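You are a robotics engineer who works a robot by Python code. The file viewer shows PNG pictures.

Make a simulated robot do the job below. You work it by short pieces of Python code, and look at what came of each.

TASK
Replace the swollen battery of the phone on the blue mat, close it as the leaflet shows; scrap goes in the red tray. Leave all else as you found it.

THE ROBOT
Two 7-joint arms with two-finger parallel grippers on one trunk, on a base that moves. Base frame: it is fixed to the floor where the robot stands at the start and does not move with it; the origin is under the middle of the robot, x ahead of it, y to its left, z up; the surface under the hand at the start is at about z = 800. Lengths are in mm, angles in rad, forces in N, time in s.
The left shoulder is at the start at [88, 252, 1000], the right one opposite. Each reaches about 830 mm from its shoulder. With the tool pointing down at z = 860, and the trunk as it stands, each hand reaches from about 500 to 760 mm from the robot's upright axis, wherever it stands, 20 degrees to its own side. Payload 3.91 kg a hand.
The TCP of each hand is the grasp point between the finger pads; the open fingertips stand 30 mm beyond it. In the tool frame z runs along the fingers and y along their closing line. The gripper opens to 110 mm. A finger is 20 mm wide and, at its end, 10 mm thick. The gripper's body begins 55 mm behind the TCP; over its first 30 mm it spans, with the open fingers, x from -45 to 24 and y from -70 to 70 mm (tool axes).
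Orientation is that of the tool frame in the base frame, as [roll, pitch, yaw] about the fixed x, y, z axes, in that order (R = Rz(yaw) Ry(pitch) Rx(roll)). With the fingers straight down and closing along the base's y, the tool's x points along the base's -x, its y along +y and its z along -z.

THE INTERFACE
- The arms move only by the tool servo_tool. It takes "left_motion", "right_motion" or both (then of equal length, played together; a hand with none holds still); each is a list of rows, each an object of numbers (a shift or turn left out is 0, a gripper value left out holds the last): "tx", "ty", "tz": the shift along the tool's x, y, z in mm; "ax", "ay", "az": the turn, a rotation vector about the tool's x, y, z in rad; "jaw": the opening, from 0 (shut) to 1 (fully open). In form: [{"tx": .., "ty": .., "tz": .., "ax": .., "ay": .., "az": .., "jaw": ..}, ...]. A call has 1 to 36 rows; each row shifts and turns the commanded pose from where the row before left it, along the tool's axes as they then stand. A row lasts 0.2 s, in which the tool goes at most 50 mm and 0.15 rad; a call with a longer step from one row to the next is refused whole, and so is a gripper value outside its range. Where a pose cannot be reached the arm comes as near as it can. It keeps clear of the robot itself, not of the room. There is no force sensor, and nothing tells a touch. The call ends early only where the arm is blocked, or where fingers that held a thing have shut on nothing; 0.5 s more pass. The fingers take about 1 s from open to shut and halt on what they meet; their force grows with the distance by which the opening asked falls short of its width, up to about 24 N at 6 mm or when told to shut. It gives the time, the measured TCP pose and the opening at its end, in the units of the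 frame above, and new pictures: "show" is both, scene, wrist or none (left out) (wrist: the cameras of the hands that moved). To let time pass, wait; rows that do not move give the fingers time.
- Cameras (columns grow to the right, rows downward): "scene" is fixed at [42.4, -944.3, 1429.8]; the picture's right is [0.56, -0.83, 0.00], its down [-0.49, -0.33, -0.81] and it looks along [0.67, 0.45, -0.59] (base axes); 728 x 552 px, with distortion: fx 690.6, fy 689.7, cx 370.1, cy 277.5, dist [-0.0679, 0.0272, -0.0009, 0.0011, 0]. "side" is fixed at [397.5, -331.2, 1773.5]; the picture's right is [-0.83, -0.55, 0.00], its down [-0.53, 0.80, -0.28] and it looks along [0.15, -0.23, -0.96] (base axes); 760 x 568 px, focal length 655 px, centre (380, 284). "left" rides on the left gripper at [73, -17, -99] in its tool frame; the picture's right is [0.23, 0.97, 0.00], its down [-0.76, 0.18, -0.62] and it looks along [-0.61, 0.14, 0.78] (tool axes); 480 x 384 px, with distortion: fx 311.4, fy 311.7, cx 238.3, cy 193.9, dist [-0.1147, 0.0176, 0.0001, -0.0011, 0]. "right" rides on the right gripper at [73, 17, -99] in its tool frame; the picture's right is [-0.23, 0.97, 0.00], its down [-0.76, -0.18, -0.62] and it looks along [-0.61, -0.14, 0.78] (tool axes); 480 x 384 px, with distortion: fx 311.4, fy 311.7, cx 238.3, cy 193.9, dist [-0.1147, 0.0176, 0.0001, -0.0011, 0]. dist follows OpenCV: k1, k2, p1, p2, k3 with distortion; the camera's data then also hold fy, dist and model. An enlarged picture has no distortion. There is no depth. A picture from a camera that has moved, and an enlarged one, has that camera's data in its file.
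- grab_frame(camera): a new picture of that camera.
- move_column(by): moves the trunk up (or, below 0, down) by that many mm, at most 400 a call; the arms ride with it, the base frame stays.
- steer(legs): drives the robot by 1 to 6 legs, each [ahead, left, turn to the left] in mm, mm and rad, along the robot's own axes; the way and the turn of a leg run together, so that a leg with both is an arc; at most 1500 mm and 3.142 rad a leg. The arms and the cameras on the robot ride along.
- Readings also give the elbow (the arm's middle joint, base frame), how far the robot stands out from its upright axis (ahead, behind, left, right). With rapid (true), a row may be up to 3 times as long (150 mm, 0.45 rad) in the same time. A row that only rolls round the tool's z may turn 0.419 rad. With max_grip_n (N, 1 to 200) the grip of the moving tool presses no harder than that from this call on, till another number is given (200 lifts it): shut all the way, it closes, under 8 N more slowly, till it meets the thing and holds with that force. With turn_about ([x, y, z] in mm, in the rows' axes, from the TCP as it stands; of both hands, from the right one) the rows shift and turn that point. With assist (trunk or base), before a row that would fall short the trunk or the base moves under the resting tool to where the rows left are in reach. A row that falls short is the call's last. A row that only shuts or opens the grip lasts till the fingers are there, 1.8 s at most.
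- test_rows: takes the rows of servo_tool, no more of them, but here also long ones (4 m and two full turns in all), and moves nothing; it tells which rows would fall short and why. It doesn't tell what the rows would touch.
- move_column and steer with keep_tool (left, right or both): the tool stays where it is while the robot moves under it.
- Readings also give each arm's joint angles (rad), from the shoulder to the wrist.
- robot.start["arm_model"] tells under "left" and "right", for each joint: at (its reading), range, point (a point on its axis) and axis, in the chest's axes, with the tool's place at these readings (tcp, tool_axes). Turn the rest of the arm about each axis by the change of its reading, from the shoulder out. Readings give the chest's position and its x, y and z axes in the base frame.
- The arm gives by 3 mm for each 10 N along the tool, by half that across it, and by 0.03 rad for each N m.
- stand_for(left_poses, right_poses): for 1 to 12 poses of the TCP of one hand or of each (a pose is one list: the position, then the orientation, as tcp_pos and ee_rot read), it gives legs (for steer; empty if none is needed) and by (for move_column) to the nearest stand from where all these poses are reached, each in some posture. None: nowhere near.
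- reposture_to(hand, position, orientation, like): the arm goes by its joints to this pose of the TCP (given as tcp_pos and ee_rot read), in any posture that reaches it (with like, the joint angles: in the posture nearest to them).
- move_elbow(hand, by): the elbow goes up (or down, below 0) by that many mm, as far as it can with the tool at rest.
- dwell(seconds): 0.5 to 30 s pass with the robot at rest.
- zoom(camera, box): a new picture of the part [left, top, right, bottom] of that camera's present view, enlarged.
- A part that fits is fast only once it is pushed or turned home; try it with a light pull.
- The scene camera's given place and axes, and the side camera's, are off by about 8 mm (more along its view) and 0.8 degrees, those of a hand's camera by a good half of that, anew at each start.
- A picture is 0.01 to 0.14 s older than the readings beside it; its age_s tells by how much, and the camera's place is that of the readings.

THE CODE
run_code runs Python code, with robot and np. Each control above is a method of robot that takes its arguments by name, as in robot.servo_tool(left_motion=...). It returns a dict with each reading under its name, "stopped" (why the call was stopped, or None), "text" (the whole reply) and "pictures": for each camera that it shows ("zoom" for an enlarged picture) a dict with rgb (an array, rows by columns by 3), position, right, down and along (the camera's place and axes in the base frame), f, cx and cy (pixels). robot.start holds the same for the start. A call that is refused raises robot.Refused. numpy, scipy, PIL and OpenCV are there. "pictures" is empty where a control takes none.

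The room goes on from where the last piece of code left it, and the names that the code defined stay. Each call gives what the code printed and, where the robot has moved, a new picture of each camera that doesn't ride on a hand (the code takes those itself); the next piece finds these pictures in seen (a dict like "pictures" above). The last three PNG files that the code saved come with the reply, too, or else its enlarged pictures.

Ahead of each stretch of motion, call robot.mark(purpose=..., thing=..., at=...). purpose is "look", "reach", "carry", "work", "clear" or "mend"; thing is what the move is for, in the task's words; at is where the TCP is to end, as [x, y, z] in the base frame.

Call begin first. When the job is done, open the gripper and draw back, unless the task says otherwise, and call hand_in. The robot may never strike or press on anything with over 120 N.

Request:
begin()

```text
The code runs in /workdir/runs/start0.
time_s: 0.0
left_tcp_pos: [423.0, -81.8, 1048.6]
left_ee_rot: [3.141, 0.0, 3.141]
left_opening: 109.9
left_joint angles: [2.47, -0.094, -1.136, 1.386, 1.789, -2.011, 1.592]
left_elbow: [399.7, 196.2, 1103.1]
right_tcp_pos: [387.0, -456.0, 1047.5]
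right_ee_rot: [3.141, -0.001, -3.141]
right_opening: 109.9
right_joint angles: [0.649, 1.96, 0.419, 1.85, 2.087, -1.855, 0.435]
right_elbow: [113.0, -554.1, 1136.3]
trunk travel left (down, up): [-259.0, 255.0]
robot x, y, heading: [1.5, 0.2, -0.002]
stands out: [485.0, 320.0, 312.0, 631.0]
chest position: [71.1, 0.0, 1012.6]
chest axes: [[0.8118, 0.0, -0.5839], [0.0, 1.0, 0.0], [0.5839, 0.0, 0.8118]]
at 0 s; pictures: scene, side
```

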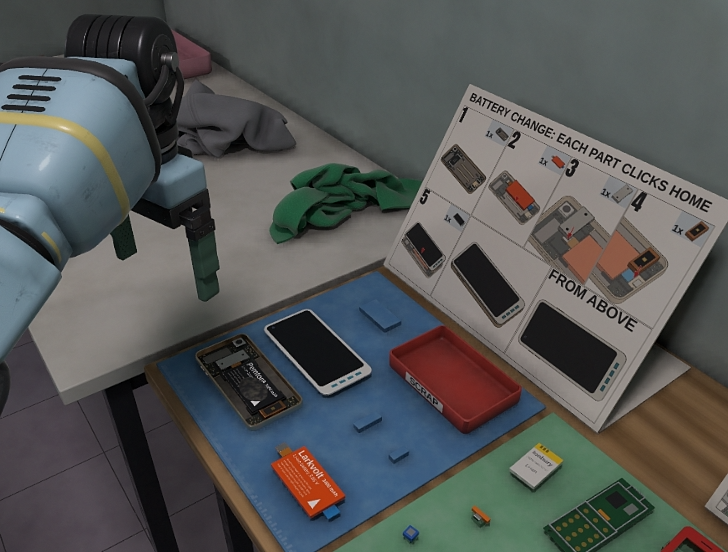

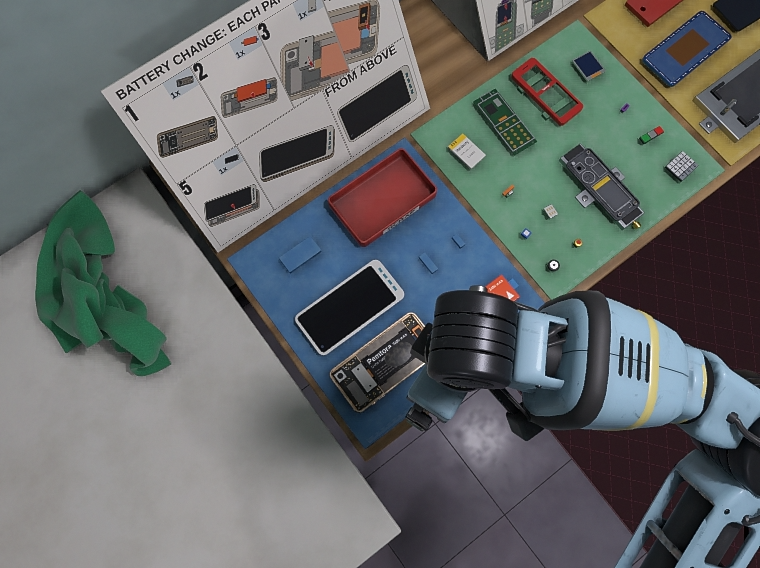

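```python
print(robot.start.keys())
print(robot.start['arm_model'])
r=robot.zoom(camera='scene',box=[380,80,728,430])
r=robot.zoom(camera='scene',box=[180,290,390,440])
r=robot.zoom(camera='side',box=[280,240,440,420])
```

```text
dict_keys(['stopped', 'text', 'time_s', 'left_tcp_pos', 'left_ee_rot', 'left_opening', 'left_joint angles', 'left_elbow', 'right_tcp_pos', 'right_ee_rot', 'right_opening', 'right_joint angles', 'right_elbow', 'trunk travel left (down, up)', 'robot x, y, heading', 'stands out', 'chest position', 'chest axes', 'pictures', 'arm_model'])
{'left': {'at': [2.46999, -0.09512, -1.13586, 1.38614, 1.78949, -2.0101, 1.59139], 'range': [[-1.15192, 2.96706], [-0.40143, 2.56563], [-2.56563, 2.56563], [0.03491, 2.51327], [-2.86234, 2.86234], [-2.00713, 2.00713], [-3.00197, 3.00197]], 'point': [[20.0, 182.0, 0.0], [20.0, 252.0, 0.0], [81.8, 242.5, 77.8], [214.6, 193.3, 265.2], [209.1, 106.5, 320.0], [154.2, -82.5, 389.9], [186.3, -82.5, 345.2]], 'axis': [[0.0, -1.0, 0.0], [-0.7829, 0.0, 0.6222], [-0.6194, 0.0949, -0.7793], [0.6851, -0.4194, -0.5956], [0.2632, 0.9049, -0.3345], [-0.8117, 0.0203, -0.5837], [-0.5839, 0.0, 0.8119]], 'slides': [False, False, False, False, False, False, False], 'tcp': [265.1, -82.5, 235.6], 'tool_axes': [[-0.8119, -0.0003, -0.5839], [-0.0003, 1.0, -0.0002], [0.5839, 0.0, -0.8119]]}, 'right': {'at': [0.64891, 1.95913, 0.41958, 1.85005, 2.08689, -1.85459, 0.43441], 'range': [[-1.15192, 2.96706], [-0.40143, 2.56563], [-2.56563, 2.56563], [0.03491, 2.51327], [-2.86234, 2.86234], [-2.00713, 2.00713], [-3.00197, 3.00197]], 'point': [[20.0, -182.0, 0.0], [20.0, -252.0, 0.0], [-2.8, -344.4, 30.1], [-41.2, -555.4, 126.0], [9.8, -541.1, 214.1], [123.3, -456.9, 367.9], [155.5, -456.9, 323.2]], 'axis': [[0.0, -1.0, 0.0], [-0.7968, 0.0, -0.6043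], [-0.2288, -0.9255, 0.3017], [-0.8354, 0.3458, 0.4273], [0.5435, 0.4034, 0.7361], [0.3407, -0.9075, 0.2457], [0.5843, -0.0003, -0.8115]], 'slides': [False, False, False, False, False, False, False], 'tcp': [234.4, -456.9, 213.7], 'tool_axes': [[-0.8115, 0.0008, -0.5843], [0.0008, 1.0, 0.0002], [0.5843, -0.0003, -0.8115]]}}
at 0 s; pictures: 002_zoom.png, 003_zoom.png, 004_zoom.png
```

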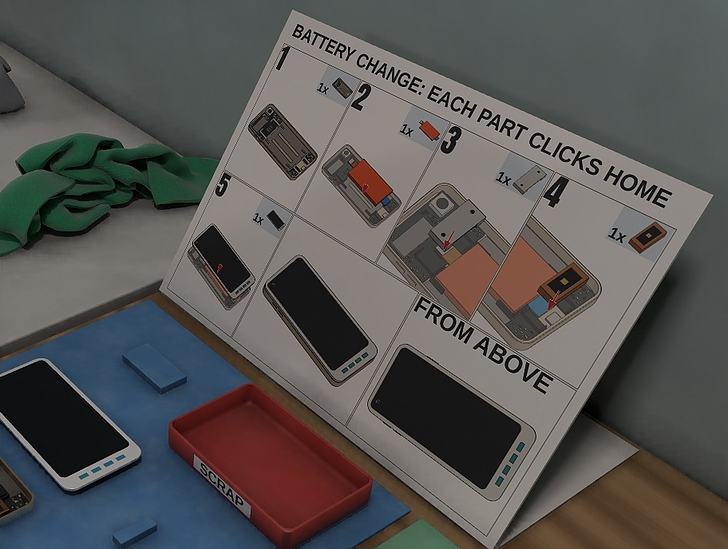

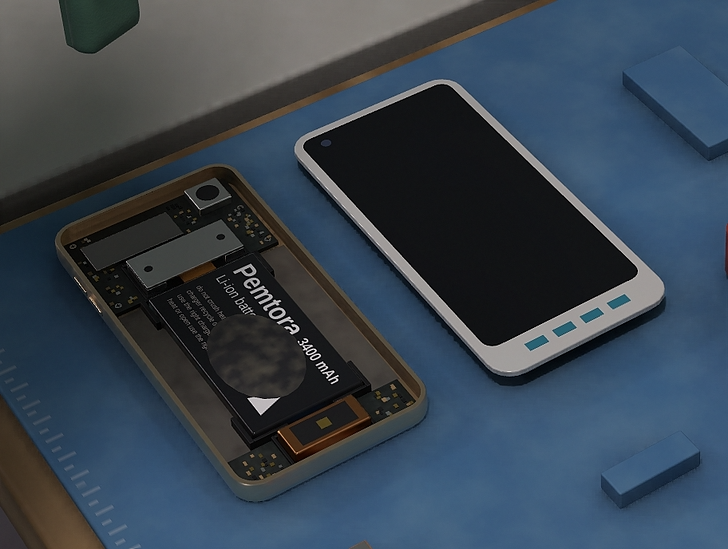

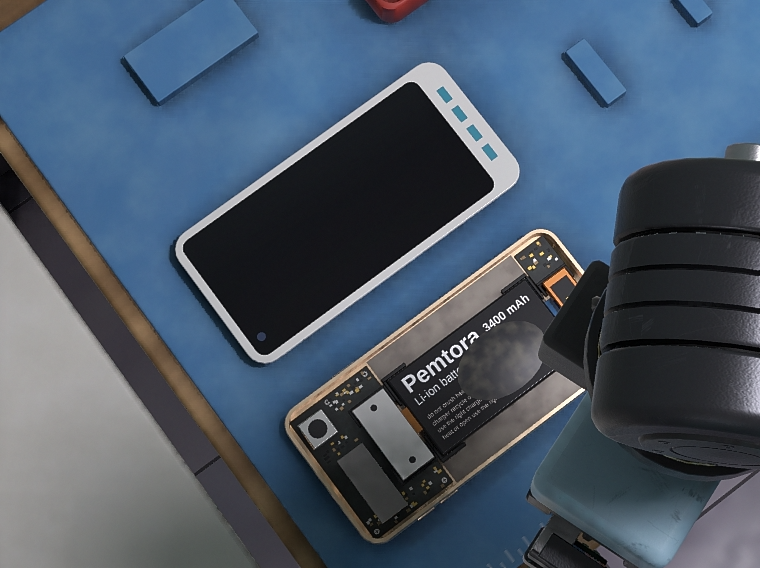

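```python
r=robot.zoom(camera='scene',box=[430,110,570,230])
r=robot.zoom(camera='scene',box=[520,160,720,310])
r=robot.zoom(camera='side',box=[260,0,400,105])
```

```text
at 0 s; pictures: 005_zoom.png, 006_zoom.png, 007_zoom.png
```

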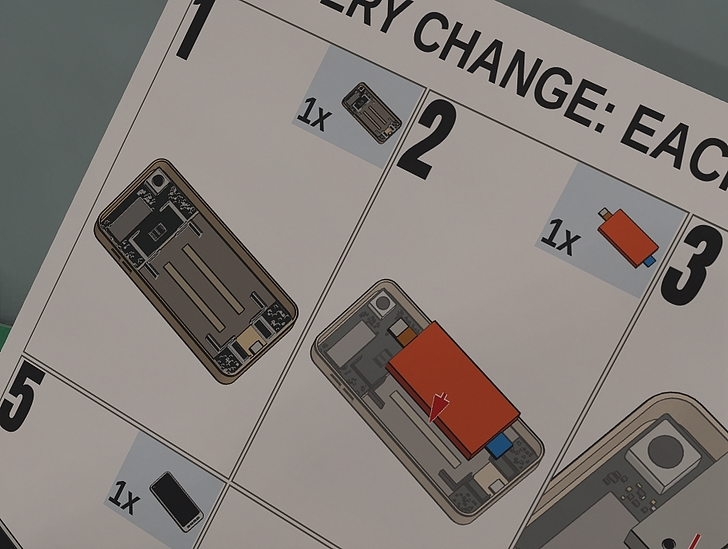

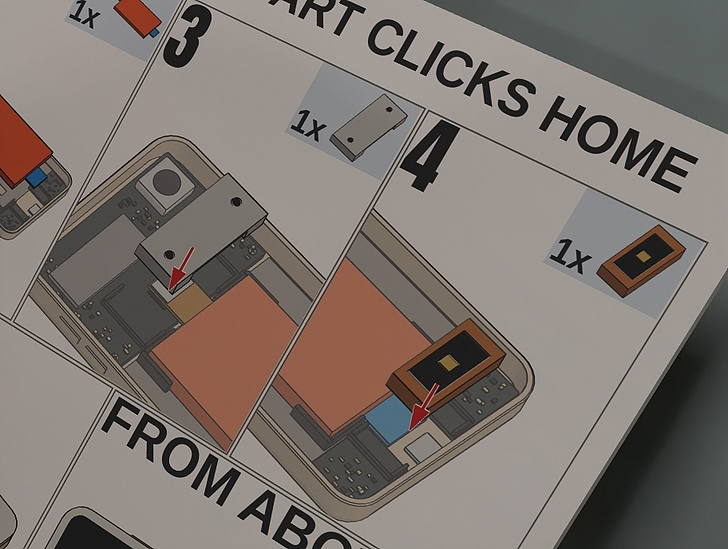

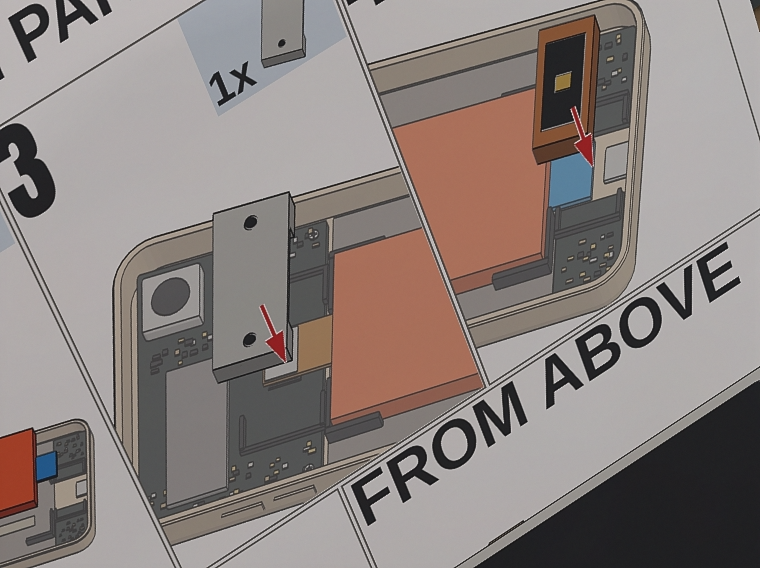

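```python
r=robot.zoom(camera='side',box=[140,30,300,170])
r=robot.zoom(camera='side',box=[180,110,350,240])
r=robot.zoom(camera='scene',box=[255,400,425,530])
```

```text
at 0 s; pictures: 008_zoom.png, 009_zoom.png, 010_zoom.png
```

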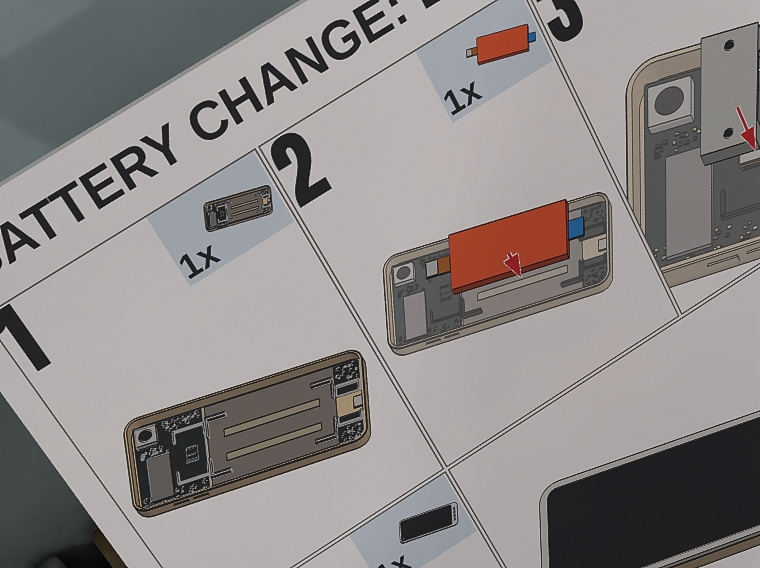

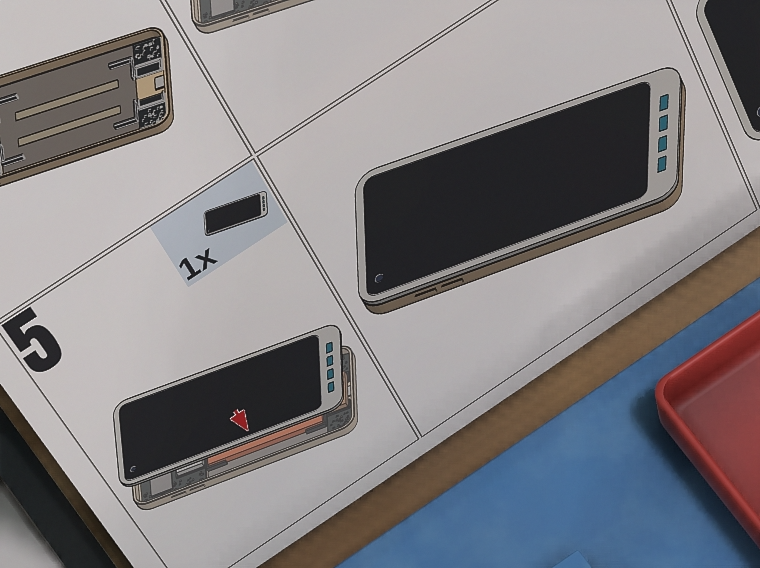

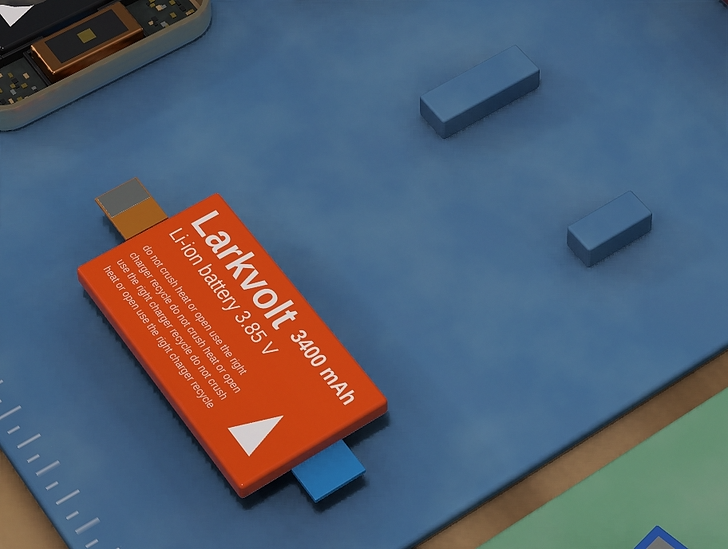

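```python
for k,v in robot.start['pictures'].items():
    print(k,{a:b for a,b in v.items() if a!='rgb'})
Z={}
def zoom(name,cam,box):
    r=robot.zoom(camera=cam,box=box)
    Z[name]=r['pictures']['zoom']
    print(name,{a:b for a,b in Z[name].items() if a!='rgb'},Z[name]['rgb'].shape)
    return Z[name]
zoom('sc_phone','scene',[188,328,316,436])
zoom('sd_phone','side',[320,305,450,420])
r=robot.grab_frame(camera='right')
print(r['text'])
for k,v in r['pictures'].items():
    print(k,{a:b for a,b in v.items() if a!='rgb'})
Z['r0']=r['pictures']['right']
```

```text
scene {'position': array([  42.4, -944.3, 1429.8]), 'right': array([ 0.5603, -0.8283,  0.    ]), 'down': array([-0.4911, -0.3321, -0.8053]), 'along': array([ 0.6671,  0.4512, -0.5928]), 'f': 690.6, 'cx': 370.1, 'cy': 277.5, 'fy': 689.7, 'dist': array([-0.0679,  0.0272, -0.0009,  0.0011,  0.    ]), 'model': 'radial', 'age_s': 0.087}
right {'position': array([ 312.8, -441.6, 1148. ]), 'right': array([ 2.279e-01,  9.737e-01, -9.000e-04]), 'down': array([ 0.762 , -0.1778,  0.6228]), 'along': array([ 0.6063, -0.1426, -0.7824]), 'f': 311.4, 'cx': 238.3, 'cy': 193.9, 'fy': 311.7, 'dist': array([-1.147e-01,  1.760e-02,  1.000e-04, -1.100e-03,  0.000e+00]), 'model': 'radial', 'age_s': 0.048}
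left {'position': array([ 351.8,  -98.5, 1148.5]), 'right': array([-0.2267,  0.974 , -0.0013]), 'down': array([0.7615, 0.1781, 0.6232]), 'along': array([ 0.6072,  0.1403, -0.782 ]), 'f': 311.4, 'cx': 238.3, 'cy': 193.9, 'fy': 311.7, 'dist': array([-1.147e-01,  1.760e-02,  1.000e-04, -1.100e-03,  0.000e+00]), 'model': 'radial', 'age_s': 0.019}
side {'position': array([ 397.5, -331.2, 1773.5]), 'right': array([-0.8343, -0.5513,  0.    ]), 'down': array([-0.5298,  0.8017, -0.2767]), 'along': array([ 0.1526, -0.2309, -0.9609]), 'f': 654.7, 'cx': 380.0, 'cy': 284.0, 'age_s': 0.051}
sc_phone {'position': array([  42.4, -944.3, 1429.8]), 'right': array([ 0.5603, -0.8283,  0.    ]), 'down': array([-0.4911, -0.3321, -0.8053]), 'along': array([ 0.6671,  0.4512, -0.5928]), 'f': 3461.4, 'cx': 960.5, 'cy': -254.0, 'age_s': 0.087} (549, 728, 3)
sd_phone {'position': array([ 397.5, -331.2, 1773.5]), 'right': array([-0.8343, -0.5513,  0.    ]), 'down': array([-0.5298,  0.8017, -0.2767]), 'along': array([ 0.1526, -0.2309, -0.9609]), 'f': 3233.4, 'cx': 355.3, 'cy': -103.7, 'age_s': 0.051} (568, 760, 3)
taken
right {'position': array([ 312.8, -441.6, 1148. ]), 'right': array([ 2.279e-01,  9.737e-01, -9.000e-04]), 'down': array([ 0.762 , -0.1778,  0.6228]), 'along': array([ 0.6063, -0.1426, -0.7824]), 'f': 311.4, 'cx': 238.3, 'cy': 193.9, 'fy': 311.7, 'dist': array([-1.147e-01,  1.760e-02,  1.000e-04, -1.100e-03,  0.000e+00]), 'model': 'radial', 'age_s': 0.048}
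at 0 s; pictures: 011_zoom.png, 012_zoom.png
```

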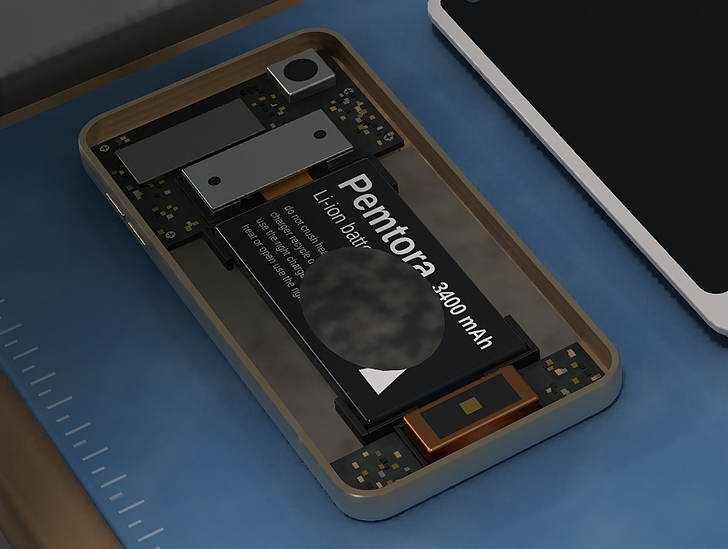

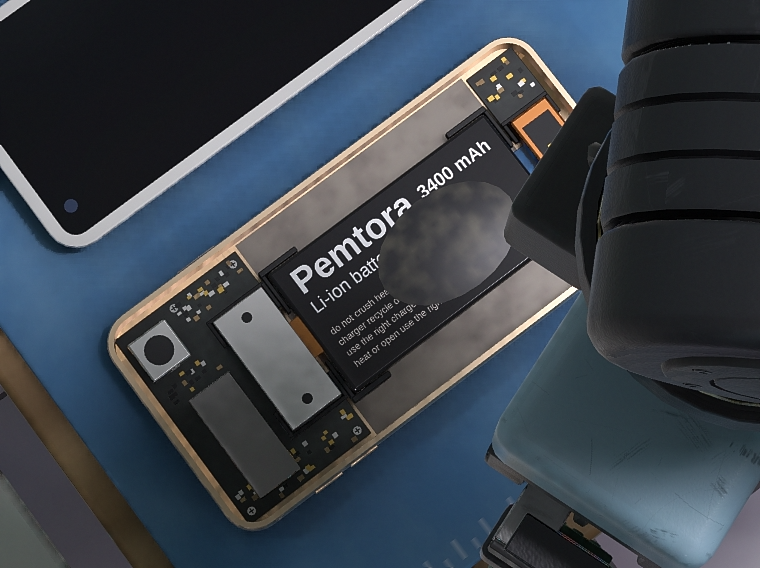

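```python
import cv2
from PIL import Image
from scipy.spatial.transform import Rotation as Rot
def ray(p,u,v):
    f=p['f'];fy=p.get('fy',f)
    if 'dist' in p and p['dist'] is not None:
        K=np.array([[f,0,p['cx']],[0,fy,p['cy']],[0,0,1.]])
        x,y=cv2.undistortPoints(np.array([[[u,v]]],float),K,np.array(p['dist'],float))[0,0]
    else:
        x=(u-p['cx'])/f;y=(v-p['cy'])/fy
    d=x*np.array(p['right'])+y*np.array(p['down'])+np.array(p['along'])
    return np.array(p['position'],float),d/np.linalg.norm(d)
def onz(p,u,v,z):
    o,d=ray(p,u,v);return o+d*(z-o[2])/d[2]
def tri(*obs):
    A=np.zeros((3,3));b=np.zeros(3);R=[]
    for p,u,v in obs:
        o,d=ray(p,u,v);M=np.eye(3)-np.outer(d,d);A+=M;b+=M@o;R.append((M,o))
    x=np.linalg.solve(A,b)
    return x,[float(np.linalg.norm(M@(x-o))) for M,o in R]
def proj(p,X):
    X=np.atleast_2d(np.array(X,float))-p['position']
    c=np.stack([X@p['right'],X@p['down'],X@p['along']],1)
    f=p['f'];fy=p.get('fy',f)
    K=np.array([[f,0,p['cx']],[0,fy,p['cy']],[0,0,1.]])
    uv,_=cv2.projectPoints(c,np.zeros(3),np.zeros(3),K,np.array(p.get('dist',np.zeros(5)),float))
    return uv[:,0]
np.set_printoptions(precision=2,suppress=True,linewidth=150)
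a=Z['sc_phone'];b=Z['sd_phone']
for n,p,q in [('hole far',(320,134.5),(246.5,317.5)),('hole near',(214,181),(307,398.5)),('cam',(301,69),(159,350))]:
    print(n,tri((a,*p),(b,*q)))
Image.fromarray(Z['r0']['rgb']).resize((960,768),Image.LANCZOS).save('r0.png')
Image.fromarray(robot.start['pictures']['left']['rgb']).resize((960,768),Image.LANCZOS).save('l0.png')
```

```text
hole far (array([ 503.03, -433.76,  813.64]), [2.3589094608600205, 2.358909460859997])
hole near (array([ 474.53, -423.64,  814.1 ]), [2.4640206808916836, 2.4640206808916334])
cam (array([ 519.5 , -411.55,  813.11]), [2.1971337144246097, 2.1971337144247505])
at 0 s; pictures: r0.png, l0.png
```

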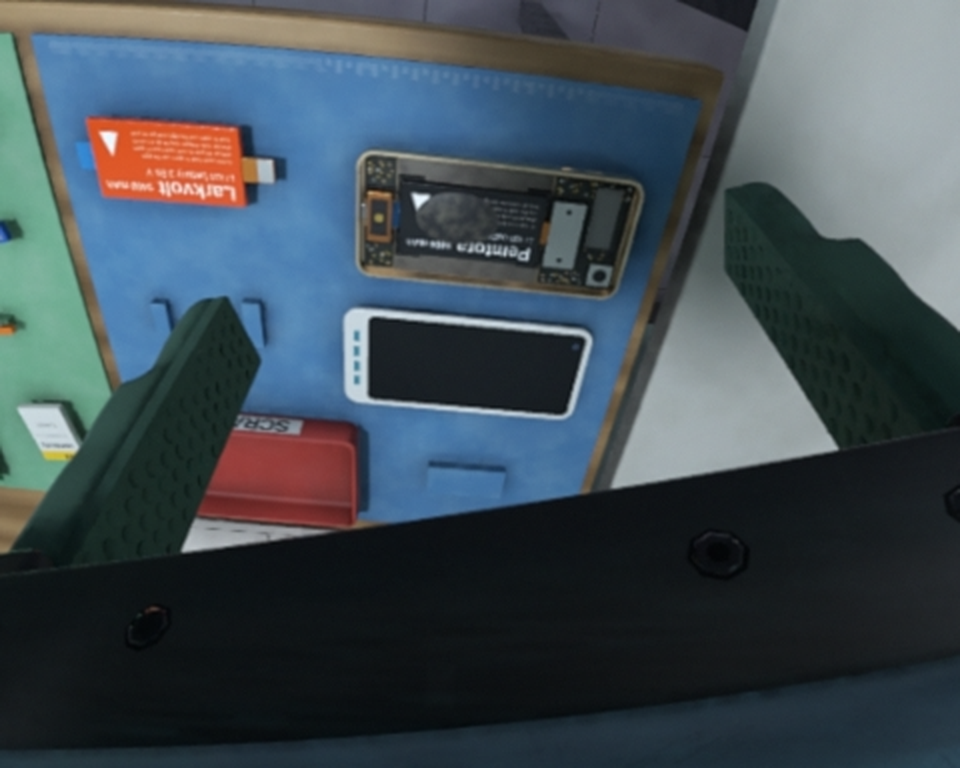

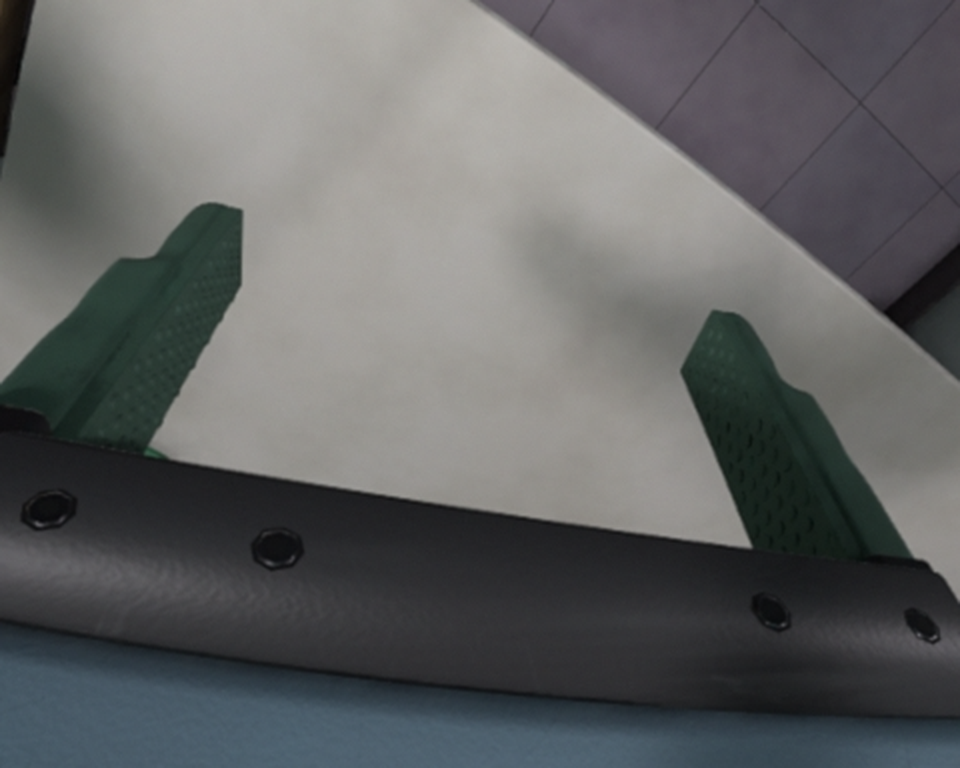

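```python
SZ={'scene':(728,552),'side':(760,568),'left':(480,384),'right':(480,384)}
F0={'scene':690.6,'side':654.7,'left':311.4,'right':311.4}
def mosaic(name,cam,box,mag=6):
    W,H=SZ[cam]; w=W/mag;h=H/mag
    l,t,r_,b_=box
    nx=max(1,int(np.ceil((r_-l-w)/(w*0.85)))+1); ny=max(1,int(np.ceil((b_-t-h)/(h*0.85)))+1)
    xs=np.linspace(l,r_-w,nx) if nx>1 else [(l+r_-w)/2]
    ys=np.linspace(t,b_-h,ny) if ny>1 else [(t+b_-h)/2]
    T=[]
    for y in ys:
        for x in xs:
            x=min(max(x,0),W-w);y=min(max(y,0),H-h)
            T.append(robot.zoom(camera=cam,box=[int(round(x)),int(round(y)),int(round(x+w)),int(round(y+h))])['pictures']['zoom'])
    f=F0[cam]*mag
    x0=min((0-p['cx'])/p['f'] for p in T);x1=max((p['rgb'].shape[1]-p['cx'])/p['f'] for p in T)
    y0=min((0-p['cy'])/p['f'] for p in T);y1=max((p['rgb'].shape[0]-p['cy'])/p['f'] for p in T)
    cx=-x0*f;cy=-y0*f;Wm=int((x1-x0)*f);Hm=int((y1-y0)*f)
    acc=np.zeros((Hm,Wm,3));ws=np.zeros((Hm,Wm))
    for p in T:
        s=f/p['f'];M=np.array([[s,0,cx-s*p['cx']],[0,s,cy-s*p['cy']]])
        hh,ww=p['rgb'].shape[:2]
        wy=np.minimum(np.arange(hh),np.arange(hh)[::-1]);wx=np.minimum(np.arange(ww),np.arange(ww)[::-1])
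        wt=(np.clip(np.minimum.outer(wy,wx)-1,0,30)**2).astype(np.float32)
        im=cv2.warpAffine(p['rgb'].astype(np.float32),M,(Wm,Hm),flags=cv2.INTER_CUBIC)
        wt=cv2.warpAffine(wt,M,(Wm,Hm))
        acc+=im*wt[...,None];ws+=wt
    out={k:T[0][k] for k in ('position','right','down','along')}
    out.update(f=f,cx=cx,cy=cy,rgb=np.clip(acc/np.maximum(ws,1e-6)[...,None],0,255).astype(np.uint8),cam=cam)
    if cam in('left','right'):
        out['tcp']=np.array(ST[cam+'_tcp_pos'],float);out['rot']=np.array(ST[cam+'_ee_rot'],float)
    Z[name]=out
    return out
ST=robot.start
def gam(im,g=0.7):
    return (255*(im/255.)**g).astype(np.uint8)
def save(name,im,g=1.0):
    Image.fromarray(gam(im,g)).save(name+'.png')
m=mosaic('R0','right',[10,10,365,275],6);print(m['rgb'].shape);save('R0',m['rgb'])
m=mosaic('SC0','scene',[150,265,555,552],5);print(m['rgb'].shape);save('SC0',m['rgb'],0.75)
m=mosaic('SD0','side',[222,130,545,455],5);print(m['rgb'].shape);save('SD0',m['rgb'])
```

```text
(1766, 2351, 3)
(1463, 2069, 3)
(1625, 1617, 3)
at 0 s; pictures: SD0.png
```

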